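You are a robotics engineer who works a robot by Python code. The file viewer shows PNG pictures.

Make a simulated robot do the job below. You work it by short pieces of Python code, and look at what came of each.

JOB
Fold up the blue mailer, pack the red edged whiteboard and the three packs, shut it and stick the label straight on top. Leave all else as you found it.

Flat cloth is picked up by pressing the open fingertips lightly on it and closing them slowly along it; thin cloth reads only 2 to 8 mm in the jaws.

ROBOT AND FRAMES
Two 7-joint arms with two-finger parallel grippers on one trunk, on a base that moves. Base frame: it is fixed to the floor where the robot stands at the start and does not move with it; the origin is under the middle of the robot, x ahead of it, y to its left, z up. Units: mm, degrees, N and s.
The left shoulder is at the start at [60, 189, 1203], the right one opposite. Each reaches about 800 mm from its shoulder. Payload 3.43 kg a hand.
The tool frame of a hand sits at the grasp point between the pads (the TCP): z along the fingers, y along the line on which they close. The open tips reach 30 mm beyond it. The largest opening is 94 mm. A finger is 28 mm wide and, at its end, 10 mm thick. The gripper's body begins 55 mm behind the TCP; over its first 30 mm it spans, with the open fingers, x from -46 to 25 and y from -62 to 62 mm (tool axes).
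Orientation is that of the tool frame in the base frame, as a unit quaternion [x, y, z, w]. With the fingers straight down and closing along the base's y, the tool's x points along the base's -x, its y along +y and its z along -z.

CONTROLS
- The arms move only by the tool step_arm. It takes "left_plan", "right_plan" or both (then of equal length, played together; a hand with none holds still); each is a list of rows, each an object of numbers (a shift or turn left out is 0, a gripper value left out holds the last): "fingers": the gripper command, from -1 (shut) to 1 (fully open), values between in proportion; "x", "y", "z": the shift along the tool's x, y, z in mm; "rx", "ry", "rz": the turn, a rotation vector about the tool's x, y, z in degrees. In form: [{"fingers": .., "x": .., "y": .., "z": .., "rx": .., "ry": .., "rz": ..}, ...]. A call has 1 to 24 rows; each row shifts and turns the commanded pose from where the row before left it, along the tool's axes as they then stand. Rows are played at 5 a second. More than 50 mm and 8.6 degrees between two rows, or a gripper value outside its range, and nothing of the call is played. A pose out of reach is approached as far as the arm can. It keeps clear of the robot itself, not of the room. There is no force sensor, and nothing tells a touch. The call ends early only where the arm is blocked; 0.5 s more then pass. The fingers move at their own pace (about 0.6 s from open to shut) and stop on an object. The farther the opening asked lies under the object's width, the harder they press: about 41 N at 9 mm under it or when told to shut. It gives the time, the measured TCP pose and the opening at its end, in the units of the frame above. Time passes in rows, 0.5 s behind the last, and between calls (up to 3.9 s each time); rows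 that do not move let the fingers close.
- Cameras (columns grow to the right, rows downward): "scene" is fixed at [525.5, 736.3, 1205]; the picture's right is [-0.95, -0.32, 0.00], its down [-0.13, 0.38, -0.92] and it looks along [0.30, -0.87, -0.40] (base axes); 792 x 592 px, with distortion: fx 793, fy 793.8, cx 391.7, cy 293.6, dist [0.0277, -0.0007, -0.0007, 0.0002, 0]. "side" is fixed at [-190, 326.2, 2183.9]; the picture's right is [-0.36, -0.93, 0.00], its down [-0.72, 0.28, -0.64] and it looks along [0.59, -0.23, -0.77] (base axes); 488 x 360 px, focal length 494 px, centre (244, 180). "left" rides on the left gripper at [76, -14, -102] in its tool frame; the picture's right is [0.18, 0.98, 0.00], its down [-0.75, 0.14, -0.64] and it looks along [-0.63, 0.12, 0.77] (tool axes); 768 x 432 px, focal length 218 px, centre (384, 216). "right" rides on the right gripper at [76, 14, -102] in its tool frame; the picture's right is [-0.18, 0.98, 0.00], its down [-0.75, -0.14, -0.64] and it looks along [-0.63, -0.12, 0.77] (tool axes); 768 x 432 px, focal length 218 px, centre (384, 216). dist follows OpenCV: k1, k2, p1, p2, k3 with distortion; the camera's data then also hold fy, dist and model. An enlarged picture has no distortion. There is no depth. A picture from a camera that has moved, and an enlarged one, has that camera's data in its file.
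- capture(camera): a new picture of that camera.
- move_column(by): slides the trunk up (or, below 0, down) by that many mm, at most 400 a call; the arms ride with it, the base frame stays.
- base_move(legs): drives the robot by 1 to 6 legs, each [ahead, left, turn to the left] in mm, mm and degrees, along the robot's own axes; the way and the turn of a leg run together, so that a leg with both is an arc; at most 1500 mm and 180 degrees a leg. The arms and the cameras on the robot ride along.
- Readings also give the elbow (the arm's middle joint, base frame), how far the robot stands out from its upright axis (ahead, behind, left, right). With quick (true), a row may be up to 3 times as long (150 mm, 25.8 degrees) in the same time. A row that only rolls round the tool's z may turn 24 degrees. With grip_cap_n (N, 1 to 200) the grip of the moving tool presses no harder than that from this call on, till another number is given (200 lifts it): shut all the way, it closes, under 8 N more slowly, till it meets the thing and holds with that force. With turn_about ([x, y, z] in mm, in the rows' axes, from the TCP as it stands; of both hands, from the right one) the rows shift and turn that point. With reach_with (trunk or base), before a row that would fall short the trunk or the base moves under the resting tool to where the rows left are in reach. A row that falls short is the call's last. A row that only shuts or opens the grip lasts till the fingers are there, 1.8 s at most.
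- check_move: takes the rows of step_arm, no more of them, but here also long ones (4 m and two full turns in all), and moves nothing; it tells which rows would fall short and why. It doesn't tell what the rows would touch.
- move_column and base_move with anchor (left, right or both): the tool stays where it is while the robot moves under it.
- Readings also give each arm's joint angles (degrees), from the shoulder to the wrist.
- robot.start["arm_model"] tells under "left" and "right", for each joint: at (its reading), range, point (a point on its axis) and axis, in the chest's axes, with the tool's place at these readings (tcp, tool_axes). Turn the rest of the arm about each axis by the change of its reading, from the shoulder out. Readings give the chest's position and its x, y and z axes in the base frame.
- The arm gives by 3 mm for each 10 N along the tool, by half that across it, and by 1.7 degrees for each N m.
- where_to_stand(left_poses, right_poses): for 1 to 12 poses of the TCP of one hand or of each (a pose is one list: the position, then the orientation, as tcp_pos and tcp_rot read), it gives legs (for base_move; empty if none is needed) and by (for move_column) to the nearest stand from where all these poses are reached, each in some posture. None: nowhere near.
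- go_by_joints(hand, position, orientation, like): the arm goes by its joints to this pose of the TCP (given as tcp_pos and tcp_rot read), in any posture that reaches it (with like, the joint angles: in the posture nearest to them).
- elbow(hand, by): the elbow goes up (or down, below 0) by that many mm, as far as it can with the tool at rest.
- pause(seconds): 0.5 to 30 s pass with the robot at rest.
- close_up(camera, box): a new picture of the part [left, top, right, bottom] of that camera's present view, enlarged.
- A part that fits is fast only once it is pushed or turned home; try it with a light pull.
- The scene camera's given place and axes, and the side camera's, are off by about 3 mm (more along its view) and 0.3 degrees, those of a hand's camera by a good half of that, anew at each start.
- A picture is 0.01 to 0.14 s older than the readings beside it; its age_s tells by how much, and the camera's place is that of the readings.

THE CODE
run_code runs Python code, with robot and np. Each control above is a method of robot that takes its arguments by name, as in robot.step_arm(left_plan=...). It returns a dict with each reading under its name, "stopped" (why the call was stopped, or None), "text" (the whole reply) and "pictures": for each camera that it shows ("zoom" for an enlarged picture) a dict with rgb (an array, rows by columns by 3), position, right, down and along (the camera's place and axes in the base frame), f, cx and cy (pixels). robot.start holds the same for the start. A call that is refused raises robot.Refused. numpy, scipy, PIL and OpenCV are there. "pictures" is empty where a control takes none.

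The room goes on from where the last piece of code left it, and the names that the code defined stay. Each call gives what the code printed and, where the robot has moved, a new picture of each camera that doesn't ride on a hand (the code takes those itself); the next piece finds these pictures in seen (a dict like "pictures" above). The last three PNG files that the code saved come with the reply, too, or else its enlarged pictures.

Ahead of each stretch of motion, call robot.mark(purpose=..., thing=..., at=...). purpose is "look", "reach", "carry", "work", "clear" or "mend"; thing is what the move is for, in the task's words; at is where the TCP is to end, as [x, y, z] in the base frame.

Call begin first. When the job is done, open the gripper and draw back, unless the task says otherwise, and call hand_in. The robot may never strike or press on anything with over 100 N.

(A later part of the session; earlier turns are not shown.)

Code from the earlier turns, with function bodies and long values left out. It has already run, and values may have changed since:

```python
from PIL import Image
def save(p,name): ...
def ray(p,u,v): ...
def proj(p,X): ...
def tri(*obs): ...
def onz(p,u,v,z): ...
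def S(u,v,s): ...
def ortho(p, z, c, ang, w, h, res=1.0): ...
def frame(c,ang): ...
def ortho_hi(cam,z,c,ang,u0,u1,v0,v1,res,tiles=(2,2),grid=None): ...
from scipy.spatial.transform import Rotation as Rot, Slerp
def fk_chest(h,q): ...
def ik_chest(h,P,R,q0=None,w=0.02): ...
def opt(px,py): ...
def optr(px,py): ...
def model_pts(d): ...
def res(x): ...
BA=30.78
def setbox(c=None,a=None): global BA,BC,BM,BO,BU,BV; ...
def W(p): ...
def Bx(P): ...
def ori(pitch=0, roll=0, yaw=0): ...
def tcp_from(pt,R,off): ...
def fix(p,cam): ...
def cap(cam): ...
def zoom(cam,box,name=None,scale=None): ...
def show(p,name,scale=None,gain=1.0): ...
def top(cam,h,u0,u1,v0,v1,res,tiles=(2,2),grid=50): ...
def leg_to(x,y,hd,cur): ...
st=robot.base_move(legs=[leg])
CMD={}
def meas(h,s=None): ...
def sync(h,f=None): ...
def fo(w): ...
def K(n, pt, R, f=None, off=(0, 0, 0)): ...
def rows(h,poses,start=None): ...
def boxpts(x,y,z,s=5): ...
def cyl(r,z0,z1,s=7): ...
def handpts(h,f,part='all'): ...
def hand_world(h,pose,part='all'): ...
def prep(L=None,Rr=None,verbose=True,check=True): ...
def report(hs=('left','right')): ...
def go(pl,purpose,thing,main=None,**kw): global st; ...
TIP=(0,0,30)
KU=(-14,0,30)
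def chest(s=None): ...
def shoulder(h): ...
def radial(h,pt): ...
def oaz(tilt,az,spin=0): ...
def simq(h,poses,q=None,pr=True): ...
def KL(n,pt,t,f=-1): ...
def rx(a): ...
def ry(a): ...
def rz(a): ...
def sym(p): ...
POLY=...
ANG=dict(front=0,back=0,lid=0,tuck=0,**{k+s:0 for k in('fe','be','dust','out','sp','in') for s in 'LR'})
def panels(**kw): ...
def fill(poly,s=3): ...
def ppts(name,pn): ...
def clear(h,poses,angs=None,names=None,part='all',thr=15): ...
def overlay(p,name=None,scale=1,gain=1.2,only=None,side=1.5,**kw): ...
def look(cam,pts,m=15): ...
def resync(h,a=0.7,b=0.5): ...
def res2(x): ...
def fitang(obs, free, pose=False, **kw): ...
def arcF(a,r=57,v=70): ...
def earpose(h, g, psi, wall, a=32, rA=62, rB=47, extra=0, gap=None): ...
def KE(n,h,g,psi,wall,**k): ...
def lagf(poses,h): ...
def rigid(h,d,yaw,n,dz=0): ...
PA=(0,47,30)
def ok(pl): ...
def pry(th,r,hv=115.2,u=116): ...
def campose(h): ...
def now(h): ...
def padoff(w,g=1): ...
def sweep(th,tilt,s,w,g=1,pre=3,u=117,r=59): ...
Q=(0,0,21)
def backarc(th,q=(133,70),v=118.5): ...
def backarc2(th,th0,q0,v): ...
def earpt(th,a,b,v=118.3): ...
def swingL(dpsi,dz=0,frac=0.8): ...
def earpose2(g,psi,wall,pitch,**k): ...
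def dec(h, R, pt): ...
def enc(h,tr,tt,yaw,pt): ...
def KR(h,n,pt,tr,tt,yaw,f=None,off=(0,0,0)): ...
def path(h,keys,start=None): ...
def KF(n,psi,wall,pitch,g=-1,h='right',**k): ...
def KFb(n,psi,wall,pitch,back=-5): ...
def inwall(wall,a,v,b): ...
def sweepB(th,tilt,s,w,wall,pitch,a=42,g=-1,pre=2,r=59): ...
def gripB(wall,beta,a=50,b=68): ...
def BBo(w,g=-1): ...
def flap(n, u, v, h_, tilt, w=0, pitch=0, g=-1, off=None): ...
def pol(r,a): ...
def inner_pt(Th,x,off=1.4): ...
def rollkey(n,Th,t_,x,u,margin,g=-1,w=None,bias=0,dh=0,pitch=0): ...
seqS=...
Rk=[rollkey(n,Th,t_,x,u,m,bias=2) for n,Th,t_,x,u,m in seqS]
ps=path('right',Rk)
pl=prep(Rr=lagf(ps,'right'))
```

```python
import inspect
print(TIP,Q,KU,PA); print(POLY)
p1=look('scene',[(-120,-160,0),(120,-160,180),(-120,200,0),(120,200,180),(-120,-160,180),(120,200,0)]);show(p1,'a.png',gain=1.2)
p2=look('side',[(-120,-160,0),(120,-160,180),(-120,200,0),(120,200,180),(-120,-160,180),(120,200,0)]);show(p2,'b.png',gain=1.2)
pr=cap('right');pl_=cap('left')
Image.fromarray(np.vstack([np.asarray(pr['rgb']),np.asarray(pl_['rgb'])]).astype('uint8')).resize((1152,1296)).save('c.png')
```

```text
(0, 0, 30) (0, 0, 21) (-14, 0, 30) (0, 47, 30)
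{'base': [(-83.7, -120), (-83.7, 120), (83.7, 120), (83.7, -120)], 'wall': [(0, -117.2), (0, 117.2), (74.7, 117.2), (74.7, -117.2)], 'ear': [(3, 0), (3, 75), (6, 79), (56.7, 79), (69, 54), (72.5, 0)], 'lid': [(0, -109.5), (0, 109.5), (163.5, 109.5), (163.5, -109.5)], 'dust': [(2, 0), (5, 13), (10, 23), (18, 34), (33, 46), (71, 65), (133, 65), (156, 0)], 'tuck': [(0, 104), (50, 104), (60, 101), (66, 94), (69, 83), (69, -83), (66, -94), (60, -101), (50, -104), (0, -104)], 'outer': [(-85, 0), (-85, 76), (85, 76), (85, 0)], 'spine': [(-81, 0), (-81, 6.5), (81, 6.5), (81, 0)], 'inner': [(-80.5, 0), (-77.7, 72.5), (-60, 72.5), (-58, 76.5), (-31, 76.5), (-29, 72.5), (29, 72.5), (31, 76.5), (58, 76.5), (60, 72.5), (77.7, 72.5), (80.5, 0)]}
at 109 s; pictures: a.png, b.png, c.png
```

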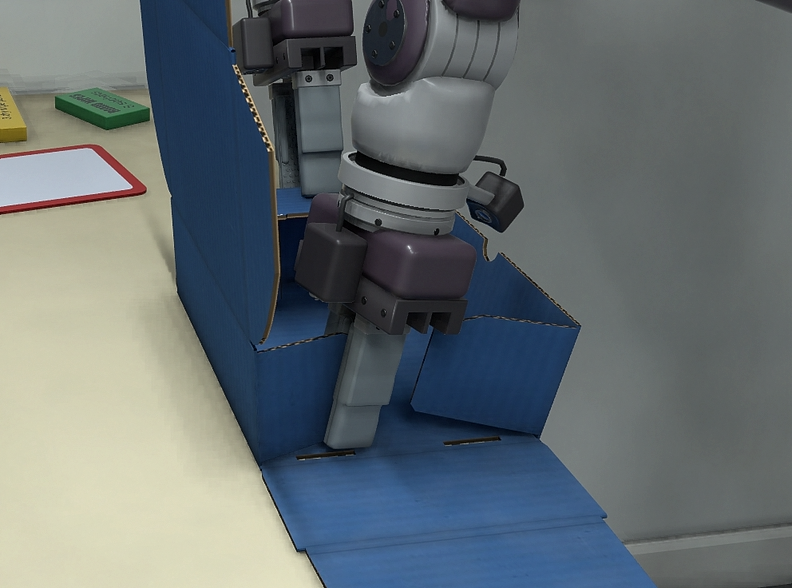

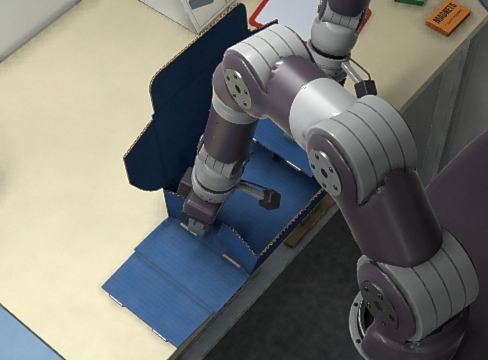

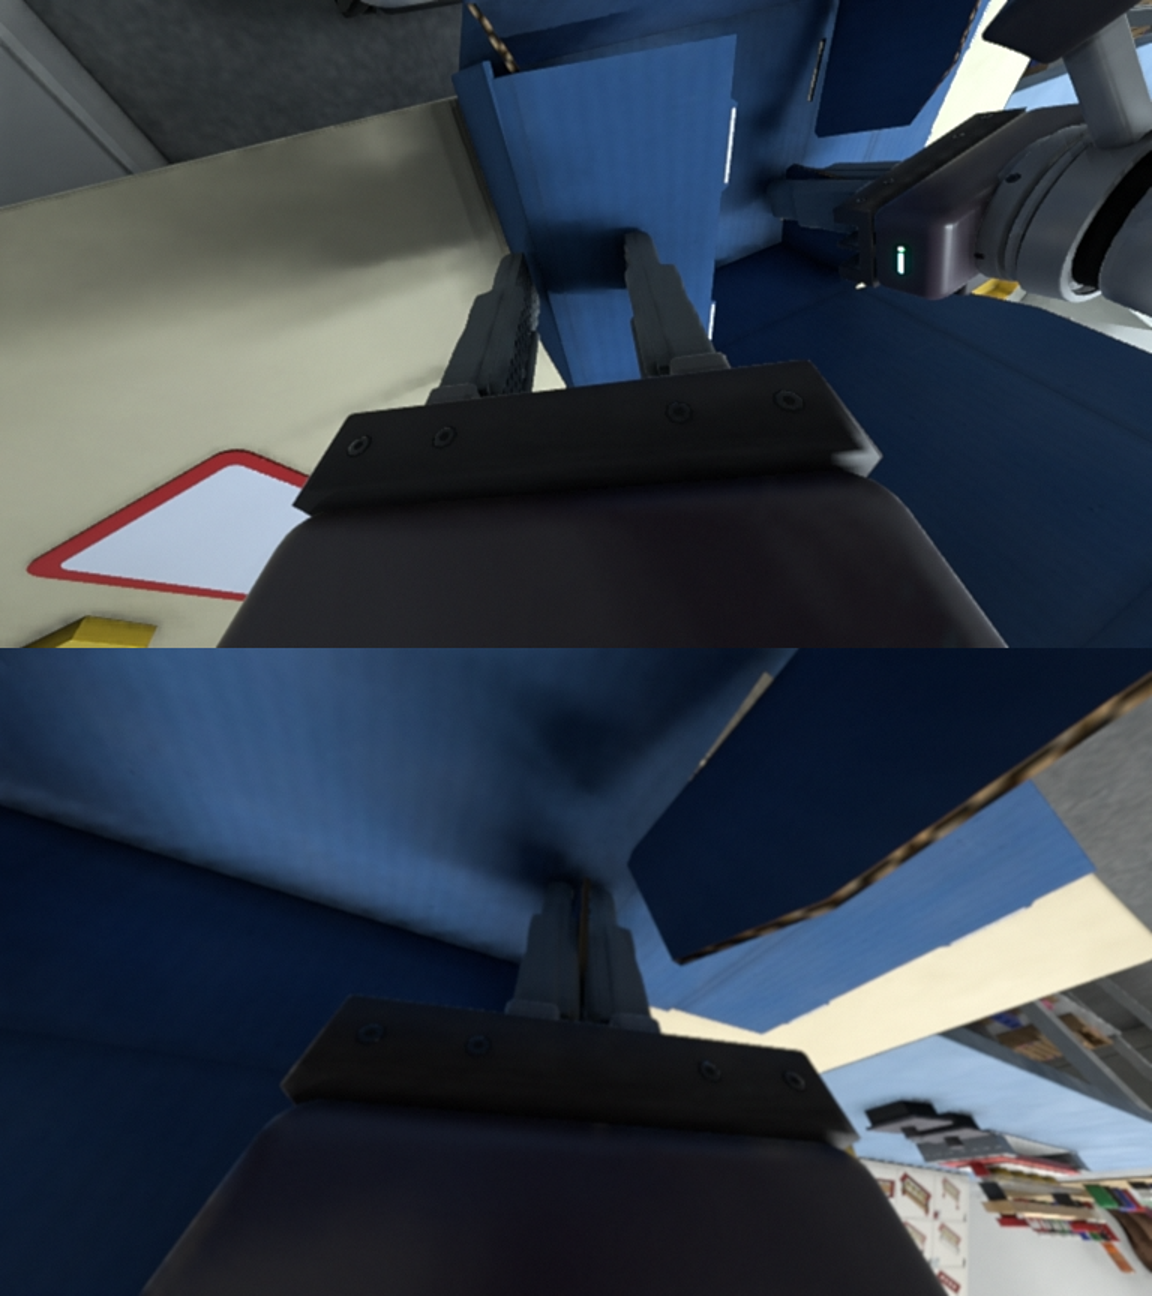

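```python
for h in ('left','right'):
    P,R=meas(h);Pn,Rn=now(h);Pc,Rc,f=CMD[h]
    print(h,'meas',Bx(P).round(1),'now',Bx(Pn).round(1),'cmd',Bx(Pc).round(1),f,'rot err',np.degrees(Rot.from_matrix(BM.T@Rn@Rc.T@BM).as_rotvec()).round(2))
    print((BM.T@Rn).round(3))
A0=dict(front=78,feR=107,outR=92,spR=43,inR=43)
overlay(p1,'a.png',1.5,**A0)
zr=zoom('right',[240,0,560,240]);overlay(zr,'b.png',1.6,1.5,**A0)
show(zr,'c.png',1.6,1.6)
print(zr['rgb'].shape)
```

```text
left meas [ 28.4 100.4  35.5] now [ 29.5 100.4  35.9] cmd [26.  99.5 26.6] -1.0 rot err [1.06 0.42 0.64]
[[-0.942 -0.275  0.193]
 [-0.266  0.961  0.075]
 [-0.206  0.02  -0.978]]
right meas [  -5.6 -113.8  104.2] now [  -4.5 -113.5  105.2] cmd [  -4.  -110.2   72.9] -0.2349073884772218 rot err [ 8.83 -0.09  0.79]
[[-1.    -0.014 -0.003]
 [-0.014  0.922  0.388]
 [-0.003  0.388 -0.922]]
(432, 768, 3)
at 109 s; pictures: a.png, b.png, c.png
```

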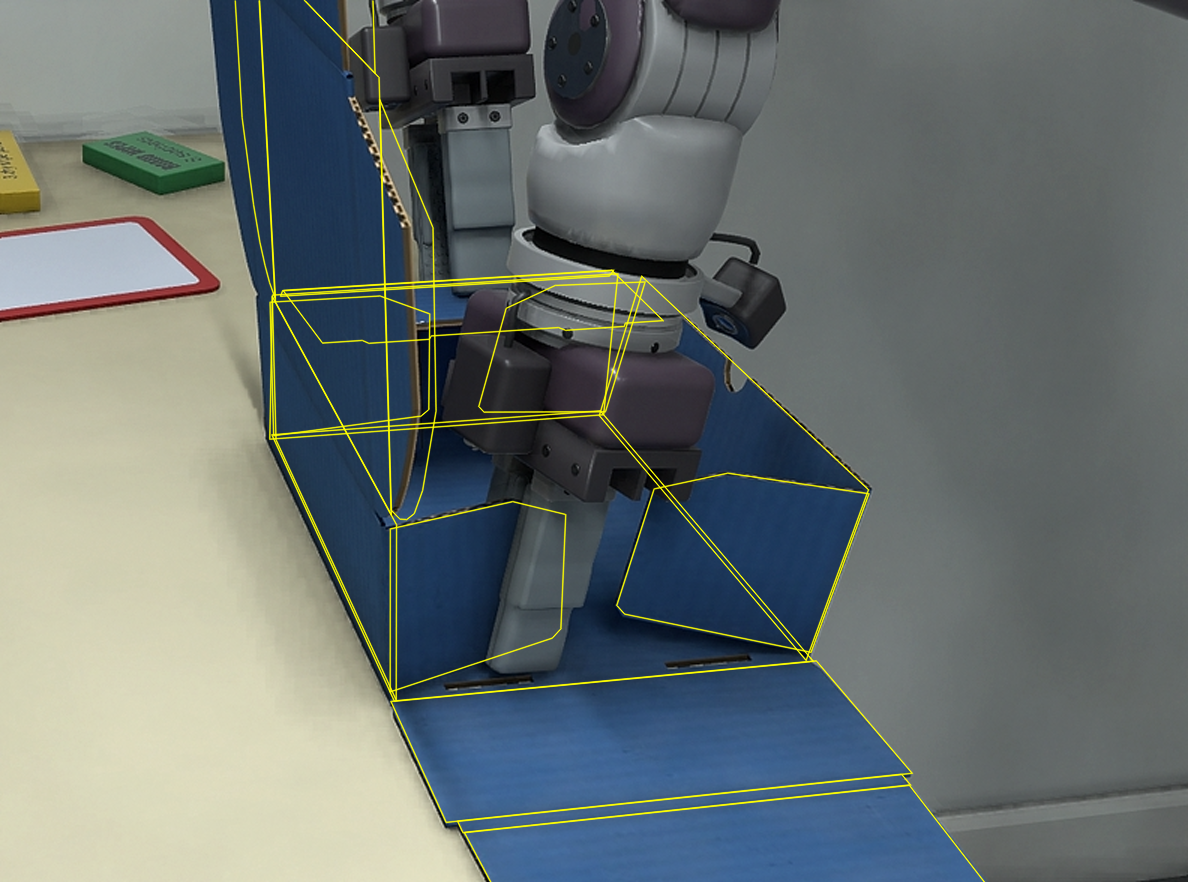

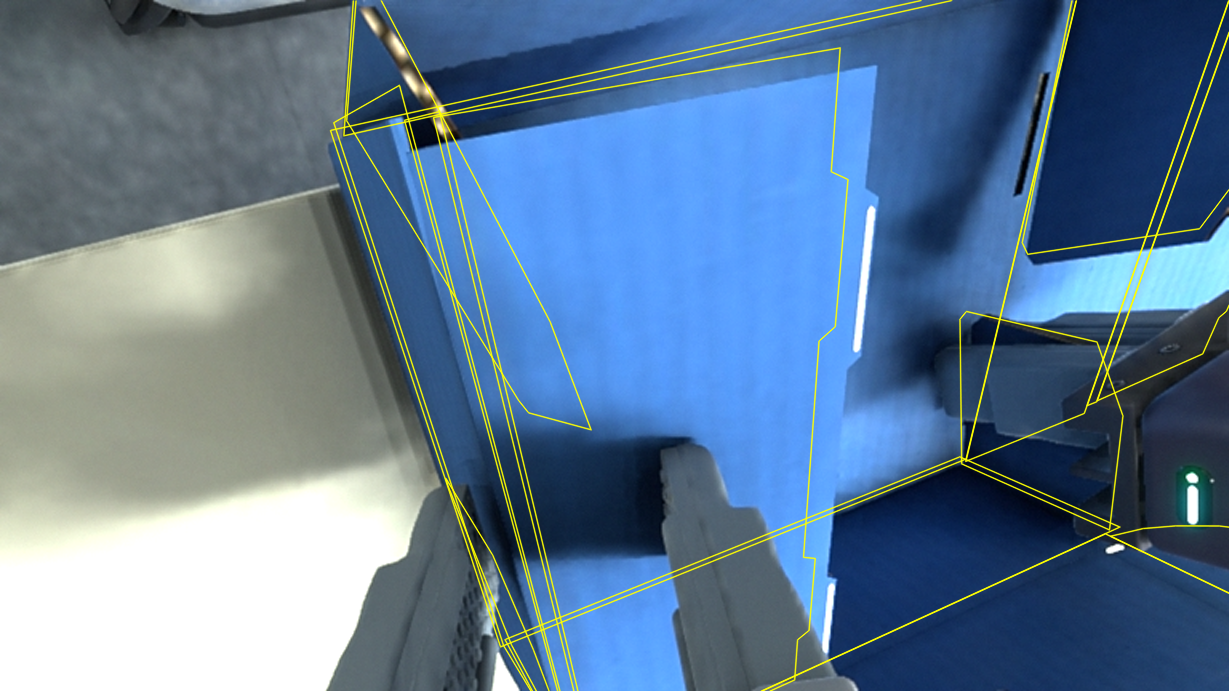

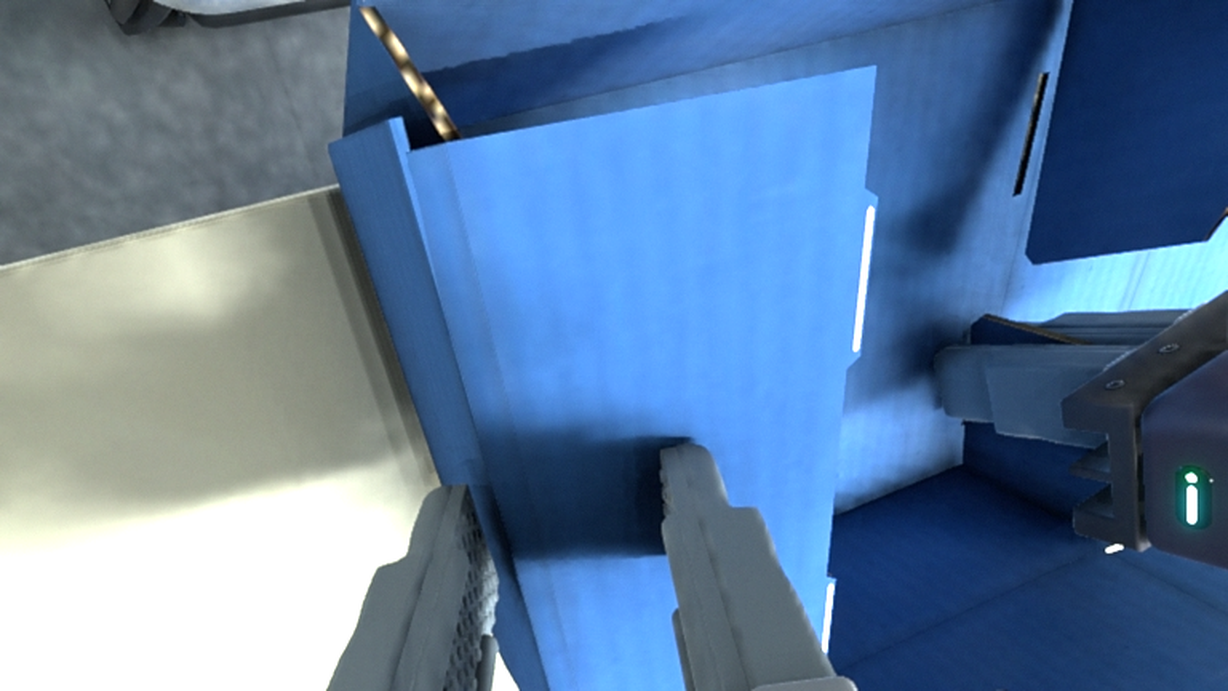

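```python
def Sx(x,y,s): return ((x+.5)/s-.5,(y+.5)/s-.5)
obs=[(zr,Sx(329,147,1.6),'outR',(-85,0,-1.4)),(zr,Sx(389,120,1.6),'outR',(-85,76,-1.4)),
(zr,Sx(877,66,1.6),'inR',(-77.7,72.5,-1.4)),(zr,Sx(455,141,1.6),'inR',(-80.5,0,-1.4)),
(zr,Sx(362,9,1.6),'feR',(72.5,1.5,0)),
(p1,Sx(265,437,1.5),'base',(85.1,-118,-1)),(p1,Sx(446,824,1.5),'outL',(85,76,1.4)),(p1,Sx(911,774,1.5),'outL',(-85,76,1.4)),
(p1,Sx(869,490,1.5),'front',(74.7,117.2,0)),(p1,Sx(383,523,1.5),'back',(74.7,117.2,0)),(p1,Sx(352,96,1.5),'dustL',(156,0,0)),(p1,Sx(408,226,1.5),'dustL',(133,65,0))]
x=fitang(obs,['outR','spR','inR','front','back'],True,**A0)
z2=look('scene',[(60,120,60),(110,120,90),(60,180,250),(110,100,250)]);overlay(z2,'a.png',1.3,back=x[4])
z3=zoom('right',[300,0,400,70]);show(z3,'b.png',1.3,1.5)
```

```text
{'outR': np.float64(92.7), 'spR': np.float64(72.0), 'inR': np.float64(7.2), 'front': np.float64(77.6), 'back': np.float64(86.5), 'du': np.float64(2.6), 'dv': np.float64(0.2), 'dyaw': np.float64(0.5)} res mm [-1.  -0.8  0.6 -0.2 -0.2 -0.8 -0.6  0.5 -0.2 -0.2 -1.3  2.6 -0.8  0.
 -1.  -0.6 -0.4 -0.2  0.1  1.4  0.4  2.2  0.1  1.6]
at 109 s; pictures: a.png, b.png
```

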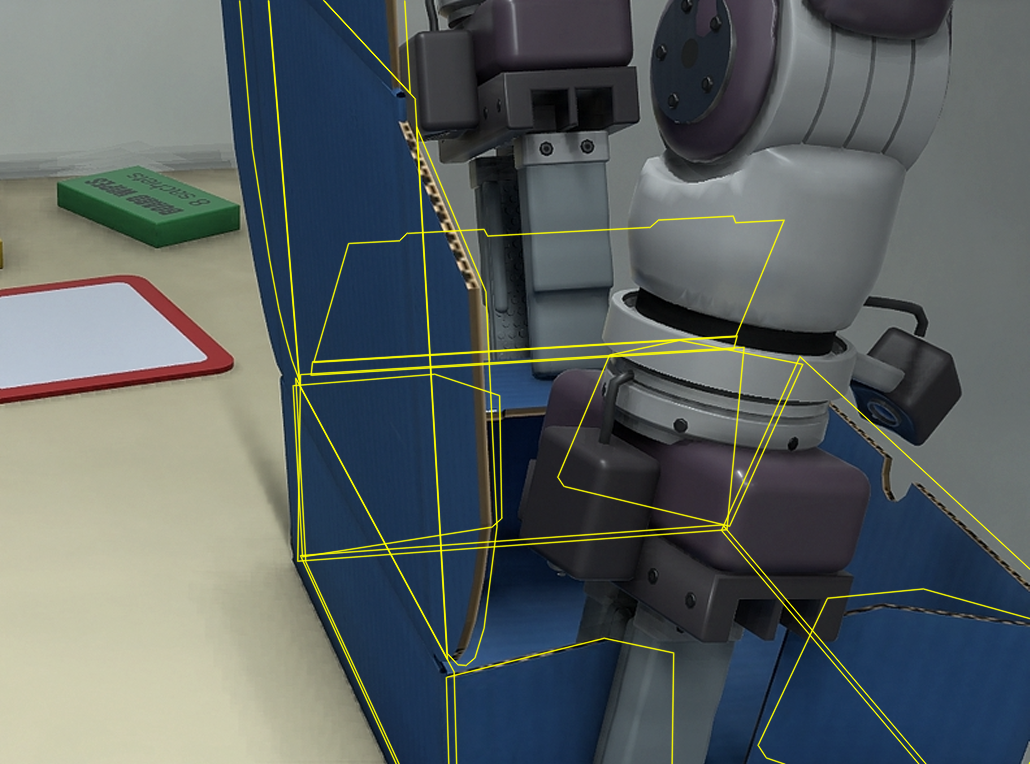

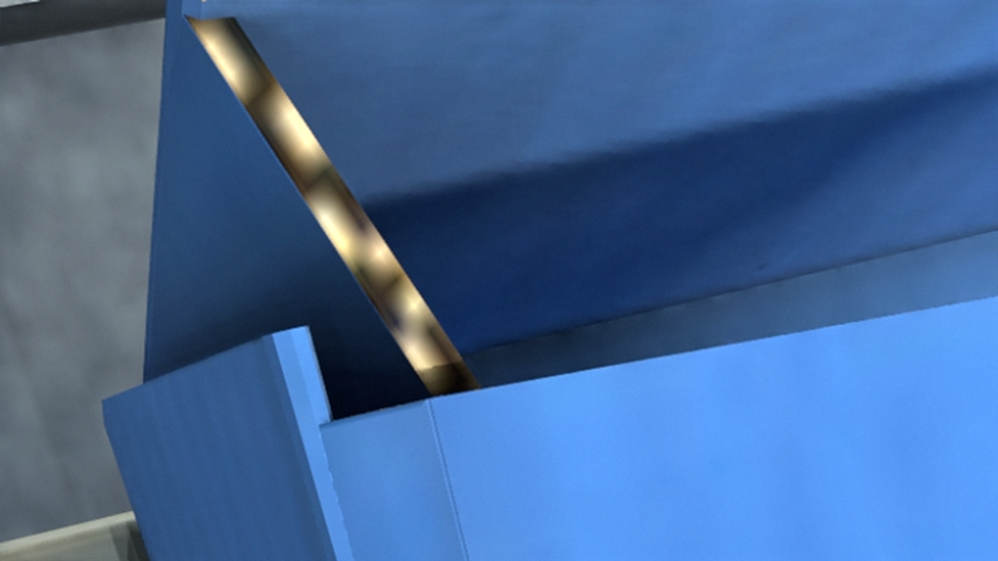

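```python
setbox(W((x[5],x[6],0))[:2],BA+x[7])
ANG.update(front=77.6,back=86.3,feR=106,outR=92.7,spR=72,inR=7.2)
sync('right',fo(41.6));sync('left',-1)
def OI(n,Po,Pi,e=14,pitch=0,wadd=0):
    # outer / inner pad tip points (at offset e along -tool x), box frame
    Po=np.array(Po,float);Pi=np.array(Pi,float);w=np.linalg.norm(Pi-Po);y=(Pi-Po)/w
    z=np.array([0,0,-1.]);z=z-y*(y@z);z/=np.linalg.norm(z);z=Rot.from_rotvec(y*np.radians(pitch)).as_matrix()@z
    R=np.array([np.cross(y,z),y,z]).T
    return K(n,(Po+Pi)/2,R,fo(w+wadd),(-e,0,30))
def tips(p,e=14):
    w=(p[2]+1)*47
    return Bx(p[0]+p[1]@np.array([-e,-w/2,30])).round(1),Bx(p[0]+p[1]@np.array([-e,w/2,30])).round(1),round(w,1)
print(tips(CMD['right']))
ks=[OI(2,(-27,-126,70),(-24,-85,88)),OI(2,(-58,-141,68),(-43,-87,89)),OI(3,(-83,-143,66),(-45,-88,89)),OI(3,(-99,-129,64),(-45,-88,88)),OI(4,(-80.5,-127.5,62),(-45,-88,80))]
Rp=lagf(path('right',ks),'right')
P,R,f=CMD['left']
Lp=[(P-np.array([0,0,8*min(1,(i+1)/3)]),R,-1) for i in range(len(Rp))]
pl=prep(Lp,Rp)
for p in path('right',ks): print(tips(p))
clear('right',path('right',ks),dict(front=75,outR=90),['front','feR','outR','lid','dustR'],thr=8)
```

```text
(array([   4.7, -121.5,   68.5]), array([  4.5, -83.1,  84.6]), 41.6)
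rows 15 hand gap min 95 at 11
left max step 2.7 mm 0.0 deg lowest body h 75
right max step 16.9 mm 7.5 deg lowest body h 137
every row is in reach
(array([  -9.8, -123.5,   69.4]), array([ -8.7, -83.7,  86.4]), 43.2)
(array([ -27., -126.,   70.]), array([-24., -85.,  88.]), 44.9)
(array([ -43.6, -133.6,   68.8]), array([-35.9, -85.8,  88.8]), 52.4)
(array([ -58., -141.,   68.]), array([-43., -87.,  89.]), 59.8)
(array([ -67.3, -143.2,   67.5]), array([-45.2, -87.7,  88.9]), 63.5)
(array([ -75.5, -143.7,   66.8]), array([-45.5, -87.9,  88.9]), 67.1)
(array([ -83., -143.,   66.]), array([-45., -88.,  89.]), 70.7)
(array([ -90. , -138.5,   65.6]), array([-44.9, -88.6,  88.6]), 71.1)
(array([ -96.3, -132.2,   64.9]), array([-45. , -88.3,  88.4]), 71.5)
(array([ -99., -129.,   64.]), array([-45., -88.,  88.]), 71.9)
(array([ -95.8, -128.5,   63.7]), array([-45.7, -88.4,  86.2]), 68.0)
(array([ -90.4, -128.4,   63. ]), array([-45.4, -88. ,  83.9]), 64.0)
(array([ -84.7, -128.3,   62.3]), array([-44.9, -87.7,  81.7]), 60.0)
(array([ -80.5, -127.5,   62. ]), array([-45., -88.,  80.]), 56.1)
0 tip [ -23. -103.   78.] {'outR': 1.6}
1 tip [ -39. -104.   79.] {'outR': 2.5}
2 tip [ -54. -107.   79.] {'outR': 7.9}
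7 tip [ -78. -104.   77.] {'front': 7.1, 'feR': 7.0}
8 tip [ -80. -100.   77.] {'front': 5.0, 'feR': 5.0}
9 tip [-80. -97.  76.] {'front': 4.6, 'feR': 4.6}
10 tip [-79. -97.  75.] {'front': 2.0, 'feR': 1.9}
11 tip [-77. -98.  73.] {'front': -0.5, 'feR': -0.6}
12 tip [-75. -98.  72.] {'front': -0.5, 'feR': 0.0, 'outR': 4.5}
13 tip [-73. -98.  71.] {'front': -0.5, 'feR': -0.5, 'outR': 1.2}
at 109 s; pictures: scene, side
```

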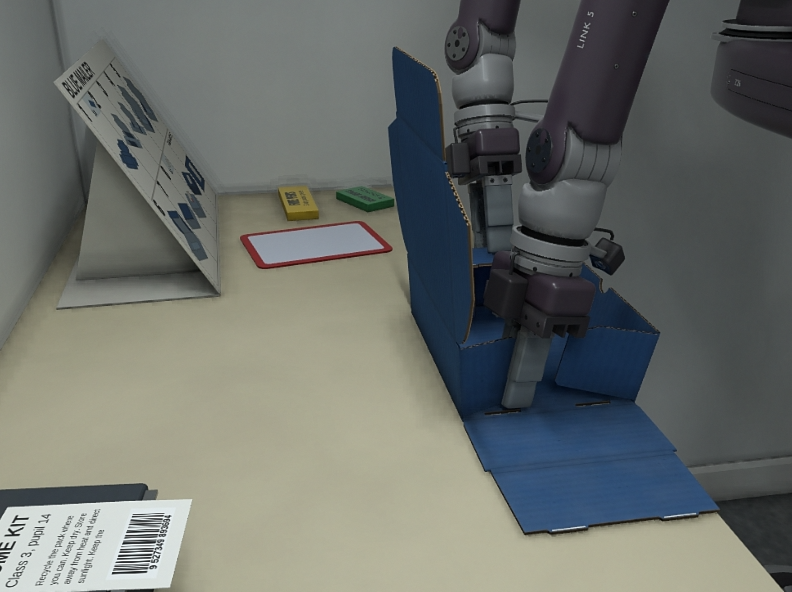

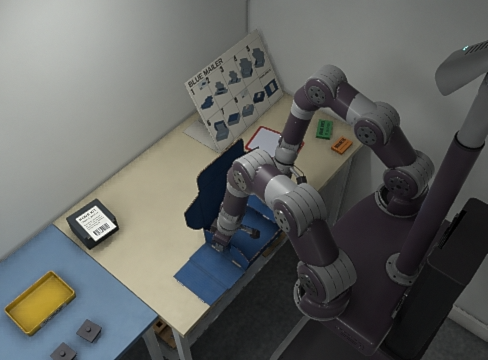

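```python
def dead(poses,h,thr=3.2):
    # avoid small changes of the opening
    out=[];f=CMD[h][2]
    for i,p in enumerate(poses):
        if abs(p[2]-f)*47>=thr: f=p[2]
        out.append((p[0],p[1],f))
    return out
ks=[OI(2,(-27,-126,70),(-24,-85,88)),OI(2,(-58,-141,68),(-43,-87,89)),OI(3,(-83.5,-143.5,66),(-45,-88,89)),OI(3,(-99,-129,64),(-45,-88,88))]
Rp=dead(lagf(path('right',ks),'right')[:-1],'right')
Lp=[(P-np.array([0,0,8*min(1,(i+1)/3)]),R,-1) for i in range(len(Rp))]
pl=prep(Lp,Rp,verbose=False)
print([round((p[2]+1)*47,1) for p in Rp])
if ok(pl): go(pl,'mend','blue mailer: front wall',main='right')
pr=cap('right');zr=zoom('right',[200,0,600,300]);show(zr,'a.png',1.4,1.5);overlay(zr,'b.png',1.4,1.5,front=76,outR=90,feR=97)
```

```text
[41.6, 41.6, 44.9, 52.4, 59.8, 63.7, 67.5, 71.4, 71.4, 71.4]
left box [26.6 99.8 35.3] meas-cmd [-0.  -0.2  7.8] [ 0.1 -0.1 -0.2] grip 6.3 q [-14.  44.  42.  81. -64.   8.  94.]
right box [ -91.  -102.1  102.4] meas-cmd [-2.6  1.3 -1.9] [-0.8 -0.3 -0.5] grip 71.5 q [-15.  10.  65. 103. 157.  17. -89.]
at 111 s; pictures: scene, side, a.png, b.png
```

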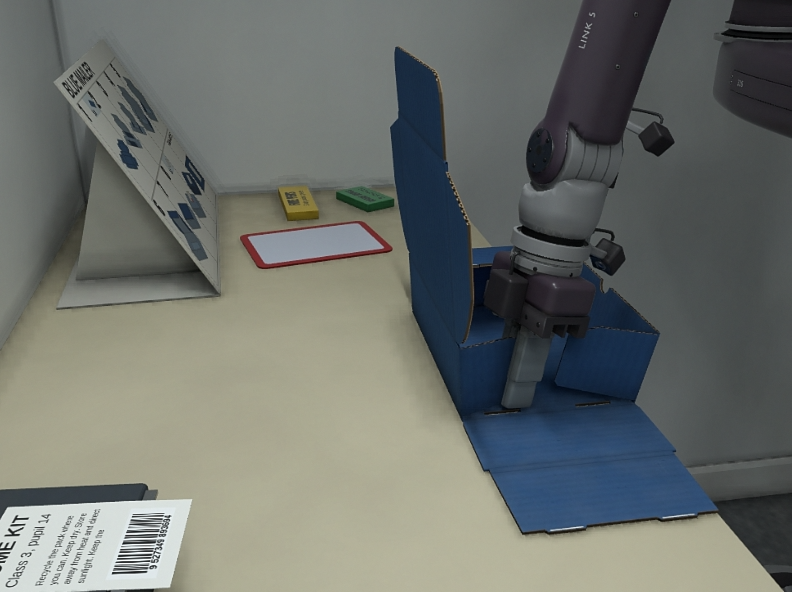

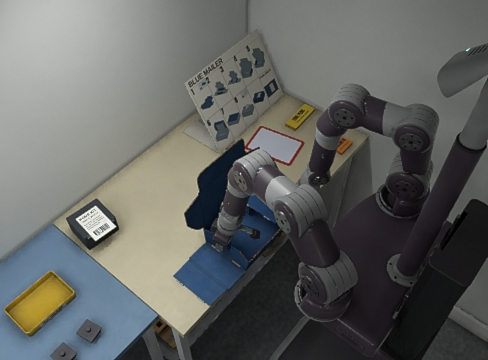

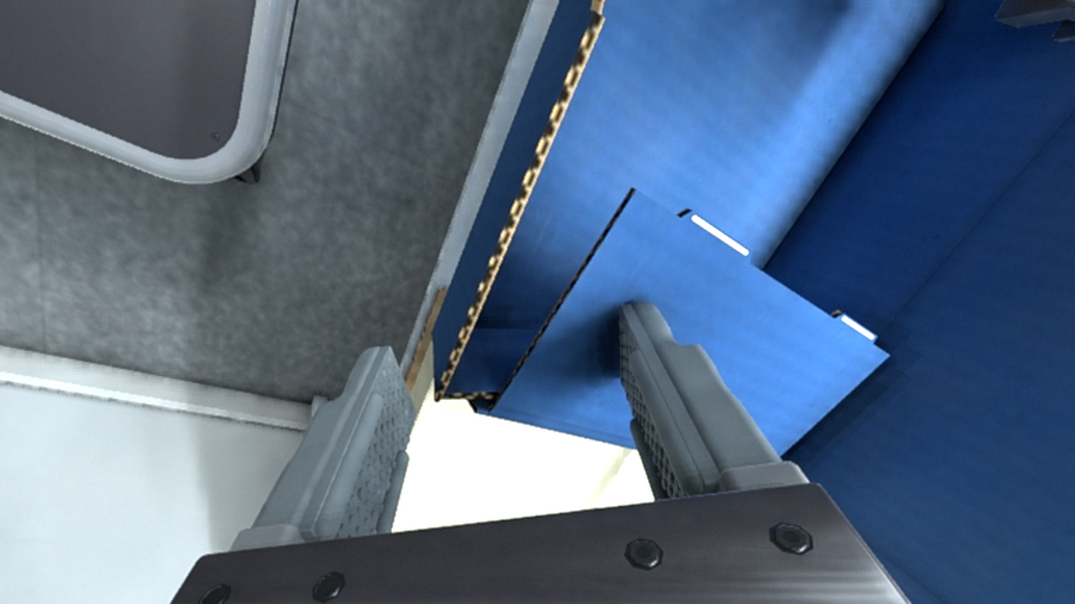

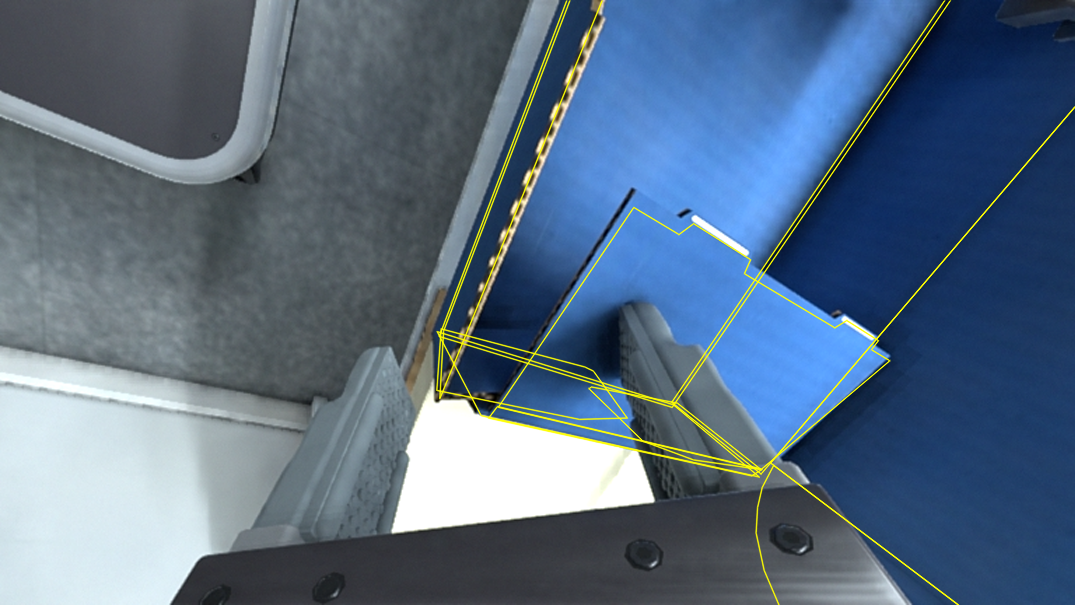

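```python
ks=[OI(3,(-84,-128.5,63),(-44.5,-88,84)),OI(2,(-78.5,-128,60),(-45,-89,76))]
Rp=dead(lagf(path('right',ks),'right'),'right')
for p in Rp: print(tips(p))
pl=prep(None,Rp,verbose=False)
if ok(pl): go(pl,'work','blue mailer: front wall and right inner wall')
zr=zoom('right',[200,0,600,300]);show(zr,'a.png',1.4,1.5);overlay(zr,'b.png',1.4,1.5,front=87,outR=90,feR=92,spR=85,inR=10)
P_,R_=now('right');print(tips((P_,R_,fo(st['right_grip_width']))))
```

```text
(array([ -95.6, -129.9,   63.3]), array([-43.9, -87. ,  87.5]), 71.4)
(array([ -90.1, -130. ,   62.9]), array([-43.6, -86.8,  86.3]), 67.7)
(array([ -85.2, -129.7,   62.4]), array([-43.3, -86.8,  84.6]), 64.0)
(array([ -81.8, -129.5,   61. ]), array([-43.5, -87.2,  80.6]), 60.3)
(array([ -79.5, -129.2,   59.5]), array([-44. , -87.8,  76.5]), 57.1)
(array([ -78.5, -128. ,   60. ]), array([-45., -89.,  76.]), 53.8)
left box [26.7 99.7 35.3] meas-cmd [ 0.1 -0.3  7.8] [-0.  -0.2 -0.3] grip 6.3 q [-14.  44.  42.  81. -64.   8.  93.]
right box [ -80.1 -105.1   97.2] meas-cmd [-1.9  1.   0.6] [-0.4 -0.5 -0.1] grip 54.8 q [-12.  18.  56. 103. 138.  15. -86.]
(array([ -80.7, -128.5,   62.4]), array([-46.8, -88.7,  78.7]), 54.8)
at 113 s; pictures: scene, side, a.png, b.png
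```

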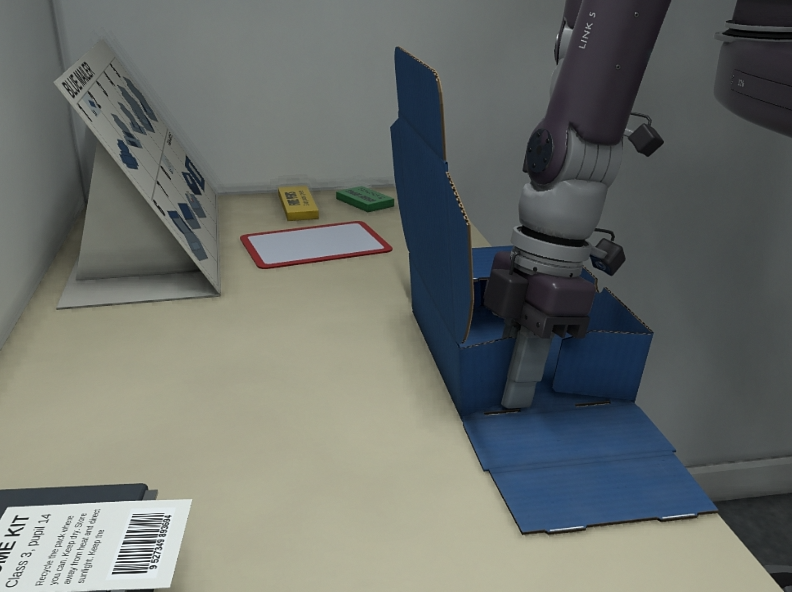

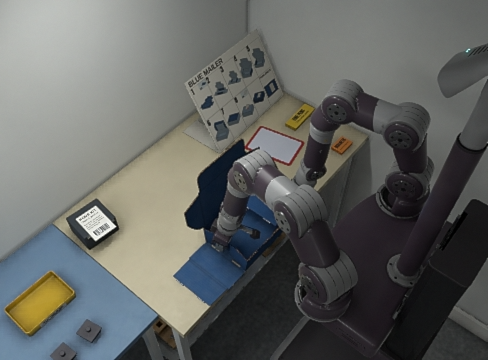

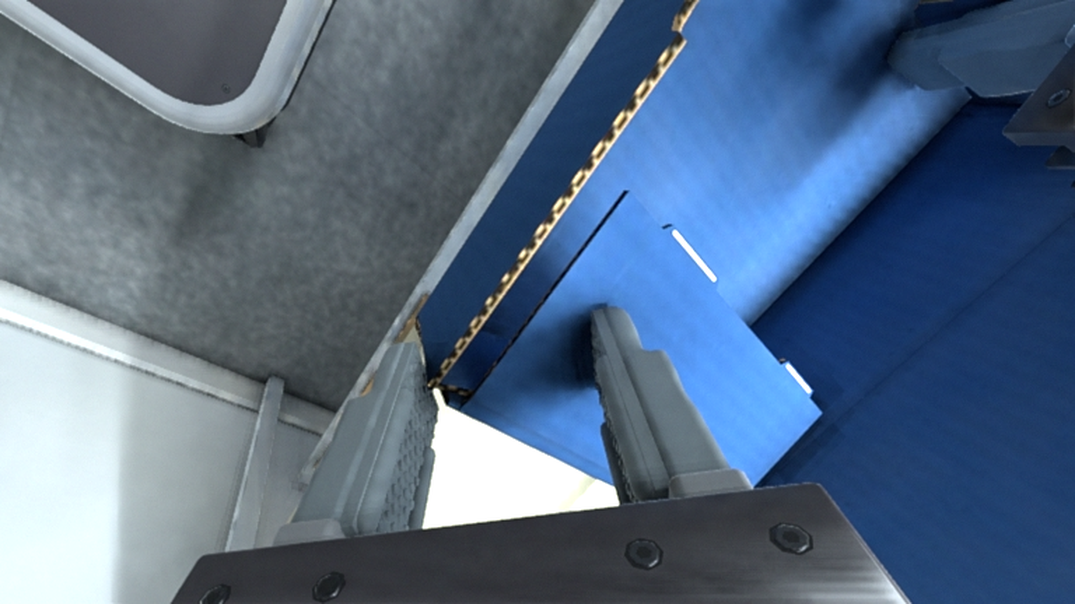

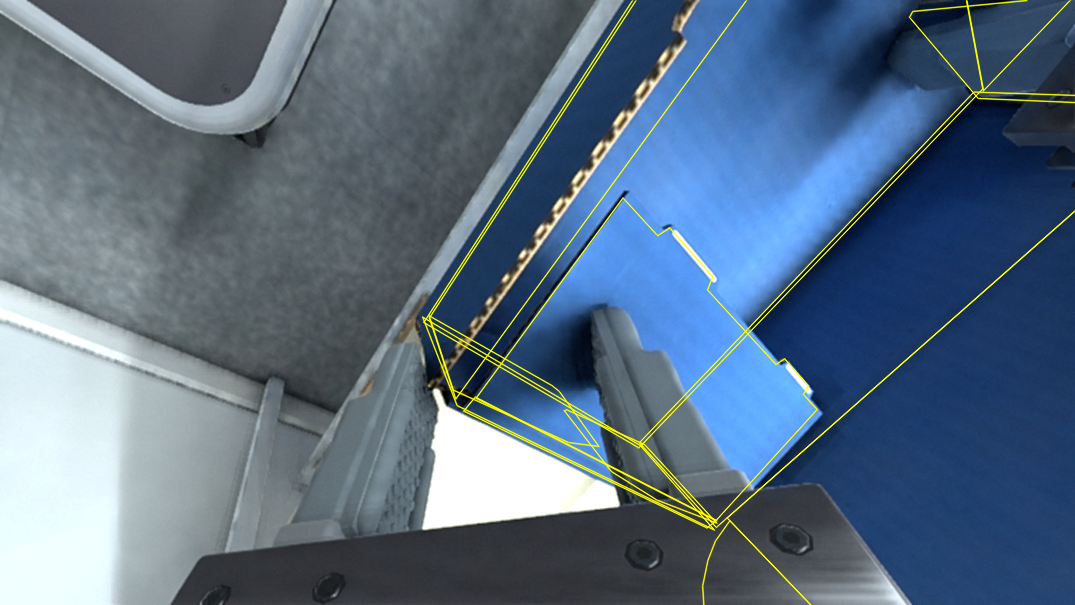

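```python
z3=zoom('right',[320,150,420,230]);show(z3,'a.png',1.4,1.6)
ps=look('scene',[(-120,130,0),(-60,-130,100),(-110,130,90),(20,130,0)]);show(ps,'b.png',1.2,1.3)
overlay(ps,'c.png',1.2,front=82,only=['front','feL','base','outL'])
```

```text
at 113 s; pictures: a.png, b.png, c.png
```

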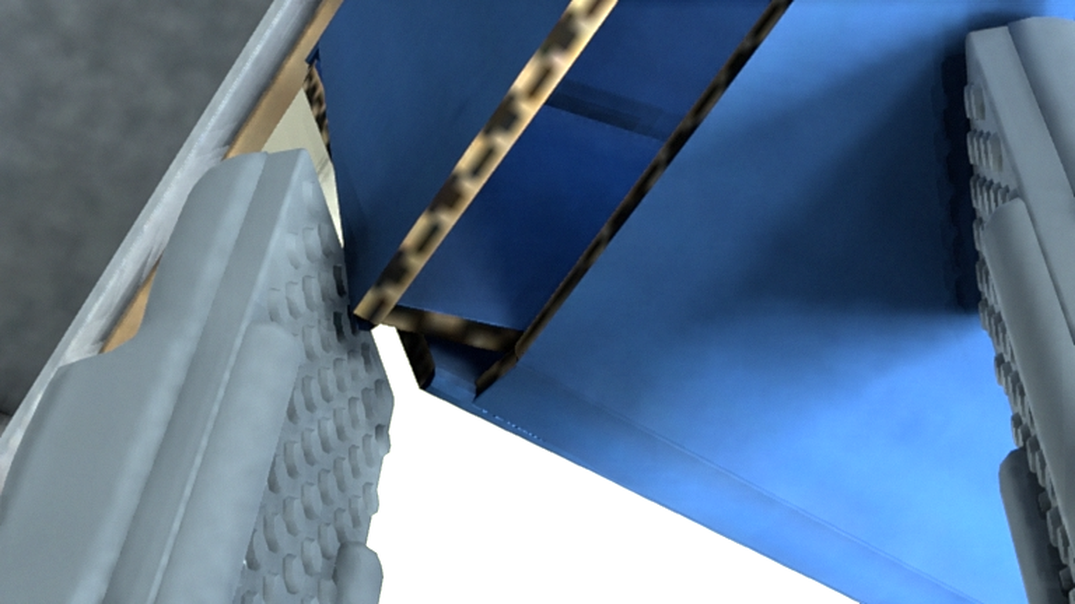

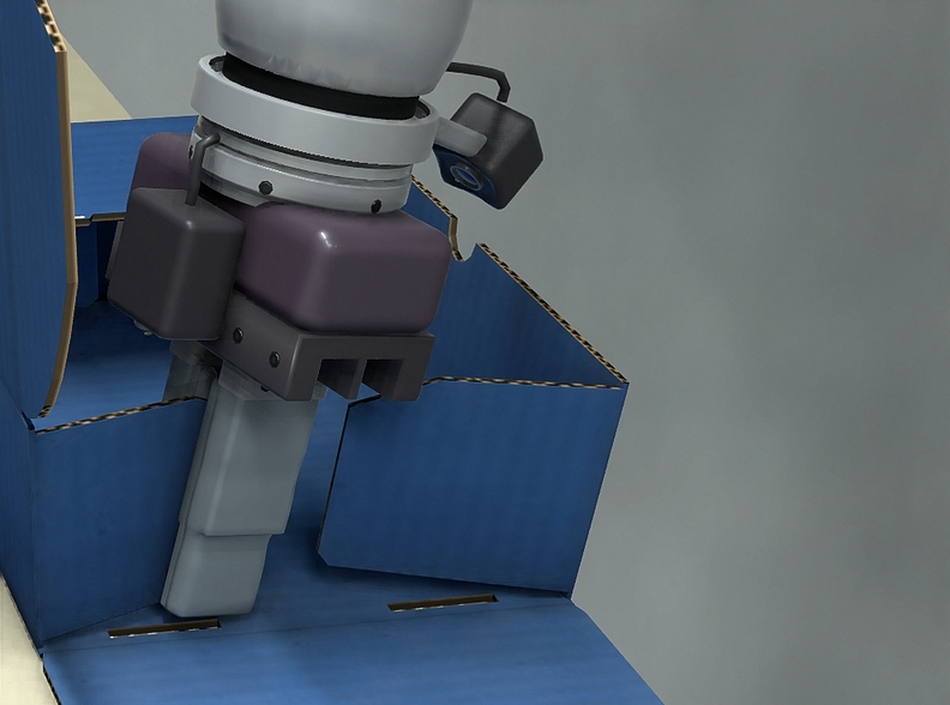

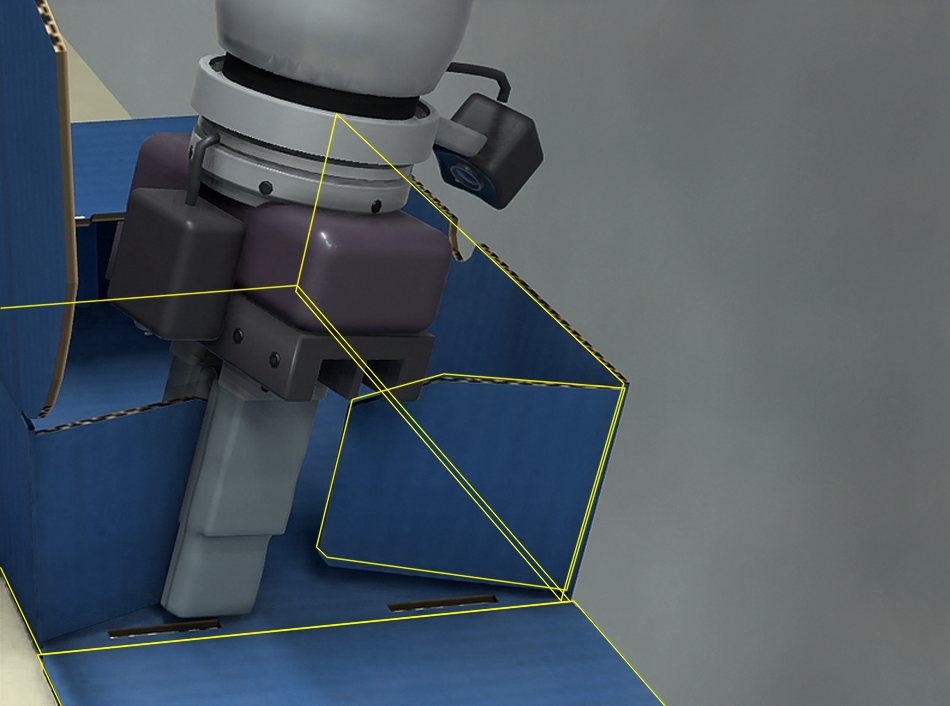

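```python
def ckey(n,Pi,a,tilt,m,C1=(-85,-121.4)):
    d=np.array([np.cos(np.radians(a)),np.sin(np.radians(a))]);Pi=np.array(Pi,float);t_=np.radians(tilt)
    D=d@(Pi[:2]-np.array(C1))-m
    if tilt<0: D+=(77-Pi[2])*np.tan(-t_)
    Po=np.r_[Pi[:2]-D*d,Pi[2]-D*np.tan(t_)]
    return OI(n,Po,Pi)
def arc(Th,x,u):
    p=np.radians(Th-180);return (u,-113.5+x*np.cos(p)+1.4*np.sin(p),77.3-x*np.sin(p)+1.4*np.cos(p))
ks=[ckey(2,(-44,-92,75),52,17,2.8),ckey(3,arc(212,26,-44),51,12,2.8),ckey(3,arc(235,34,-45),49,7,2.5),ckey(2,arc(246,40,-46),48,4,2.5)]
pp=path('right',ks)
for p in pp: print(tips(p))
Rp=dead(lagf(pp,'right'),'right',3.0)
print([round((p[2]+1)*47,1) for p in Rp])
pl=prep(None,Rp)
```

```text
(array([ -75. , -128.1,   60.5]), array([-44.4, -90.5,  75.6]), 50.8)
(array([ -72.1, -127.9,   61.1]), array([-44., -92.,  75.]), 47.7)
(array([ -72.2, -127.8,   60. ]), array([-43.8, -91.6,  73.1]), 47.8)
(array([ -72.8, -127.3,   57.5]), array([-43.9, -91. ,  69.1]), 47.8)
(array([ -73.5, -127.1,   54.8]), array([-44. , -90.7,  64.7]), 47.9)
(array([ -73.9, -126.9,   51.7]), array([-44.3, -91.2,  60.2]), 47.1)
(array([ -74.3, -126.8,   48.2]), array([-44.7, -91.9,  55.1]), 46.4)
(array([ -74.7, -127. ,   44.7]), array([-45. , -92.9,  50.3]), 45.6)
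(array([ -74.7, -127.3,   41.1]), array([-45.5, -94.5,  45.2]), 44.1)
(array([ -74.4, -127.5,   38.4]), array([-46. , -96. ,  41.3]), 42.6)
[53.8, 50.8, 47.7, 47.7, 47.7, 47.7, 47.7, 47.7, 47.7, 44.1, 44.1]
rows 11 hand gap min 70 at 9
right max step 4.3 mm 2.0 deg lowest body h 121
every row is in reach
at 113 s; pictures: scene, side
```

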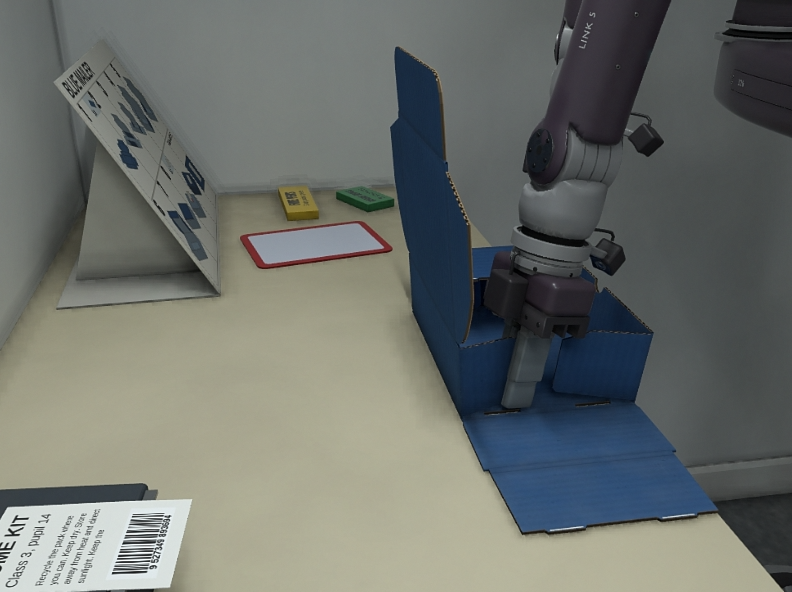

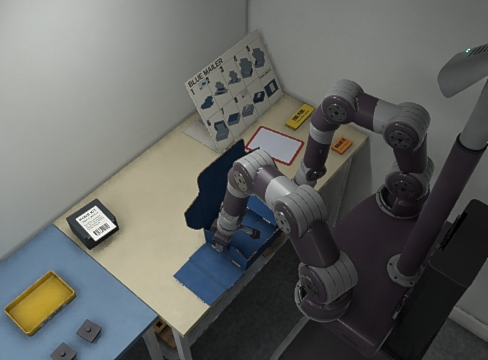

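```python
ws=[53.8,50.5,47,47,47,47,47,47,47,43.3,43.3]
Rp=[(p[0],p[1],fo(w)) for p,w in zip(Rp,ws)][:-1]
pl=prep(None,Rp,verbose=False)
if ok(pl): go(pl,'work','blue mailer: right inner wall')
zr=zoom('right',[200,0,600,300]);show(zr,'a.png',1.4,1.8);overlay(zr,'b.png',1.4,1.8,front=87,outR=90,feR=90,spR=100,inR=52)
P_,R_=now('right');print(tips((P_,R_,fo(st['right_grip_width']))))
ps=look('scene',[(100,-130,0),(-100,-130,100),(-110,130,90),(100,130,0)]);show(ps,'c.png',1.3,1.3)
```

```text
left box [27.2 99.1 33.9] meas-cmd [ 0.6 -0.9  6.4] [ 0.2 -0.5 -0. ] grip 6.3 q [-14.  44.  42.  80. -64.   8.  94.]
right box [ -75.5 -103.6   65.7] meas-cmd [-3.4  0.4 -4.1] [-1.2  0.  -0. ] grip 44.0 q [-18.  38.  35. 105. 132.   1. -72.]
(array([ -78.6, -128.4,   37.5]), array([-49.3, -95.7,  39.8]), 44.0)
at 115 s; pictures: scene, side, a.png, b.png, c.png
```

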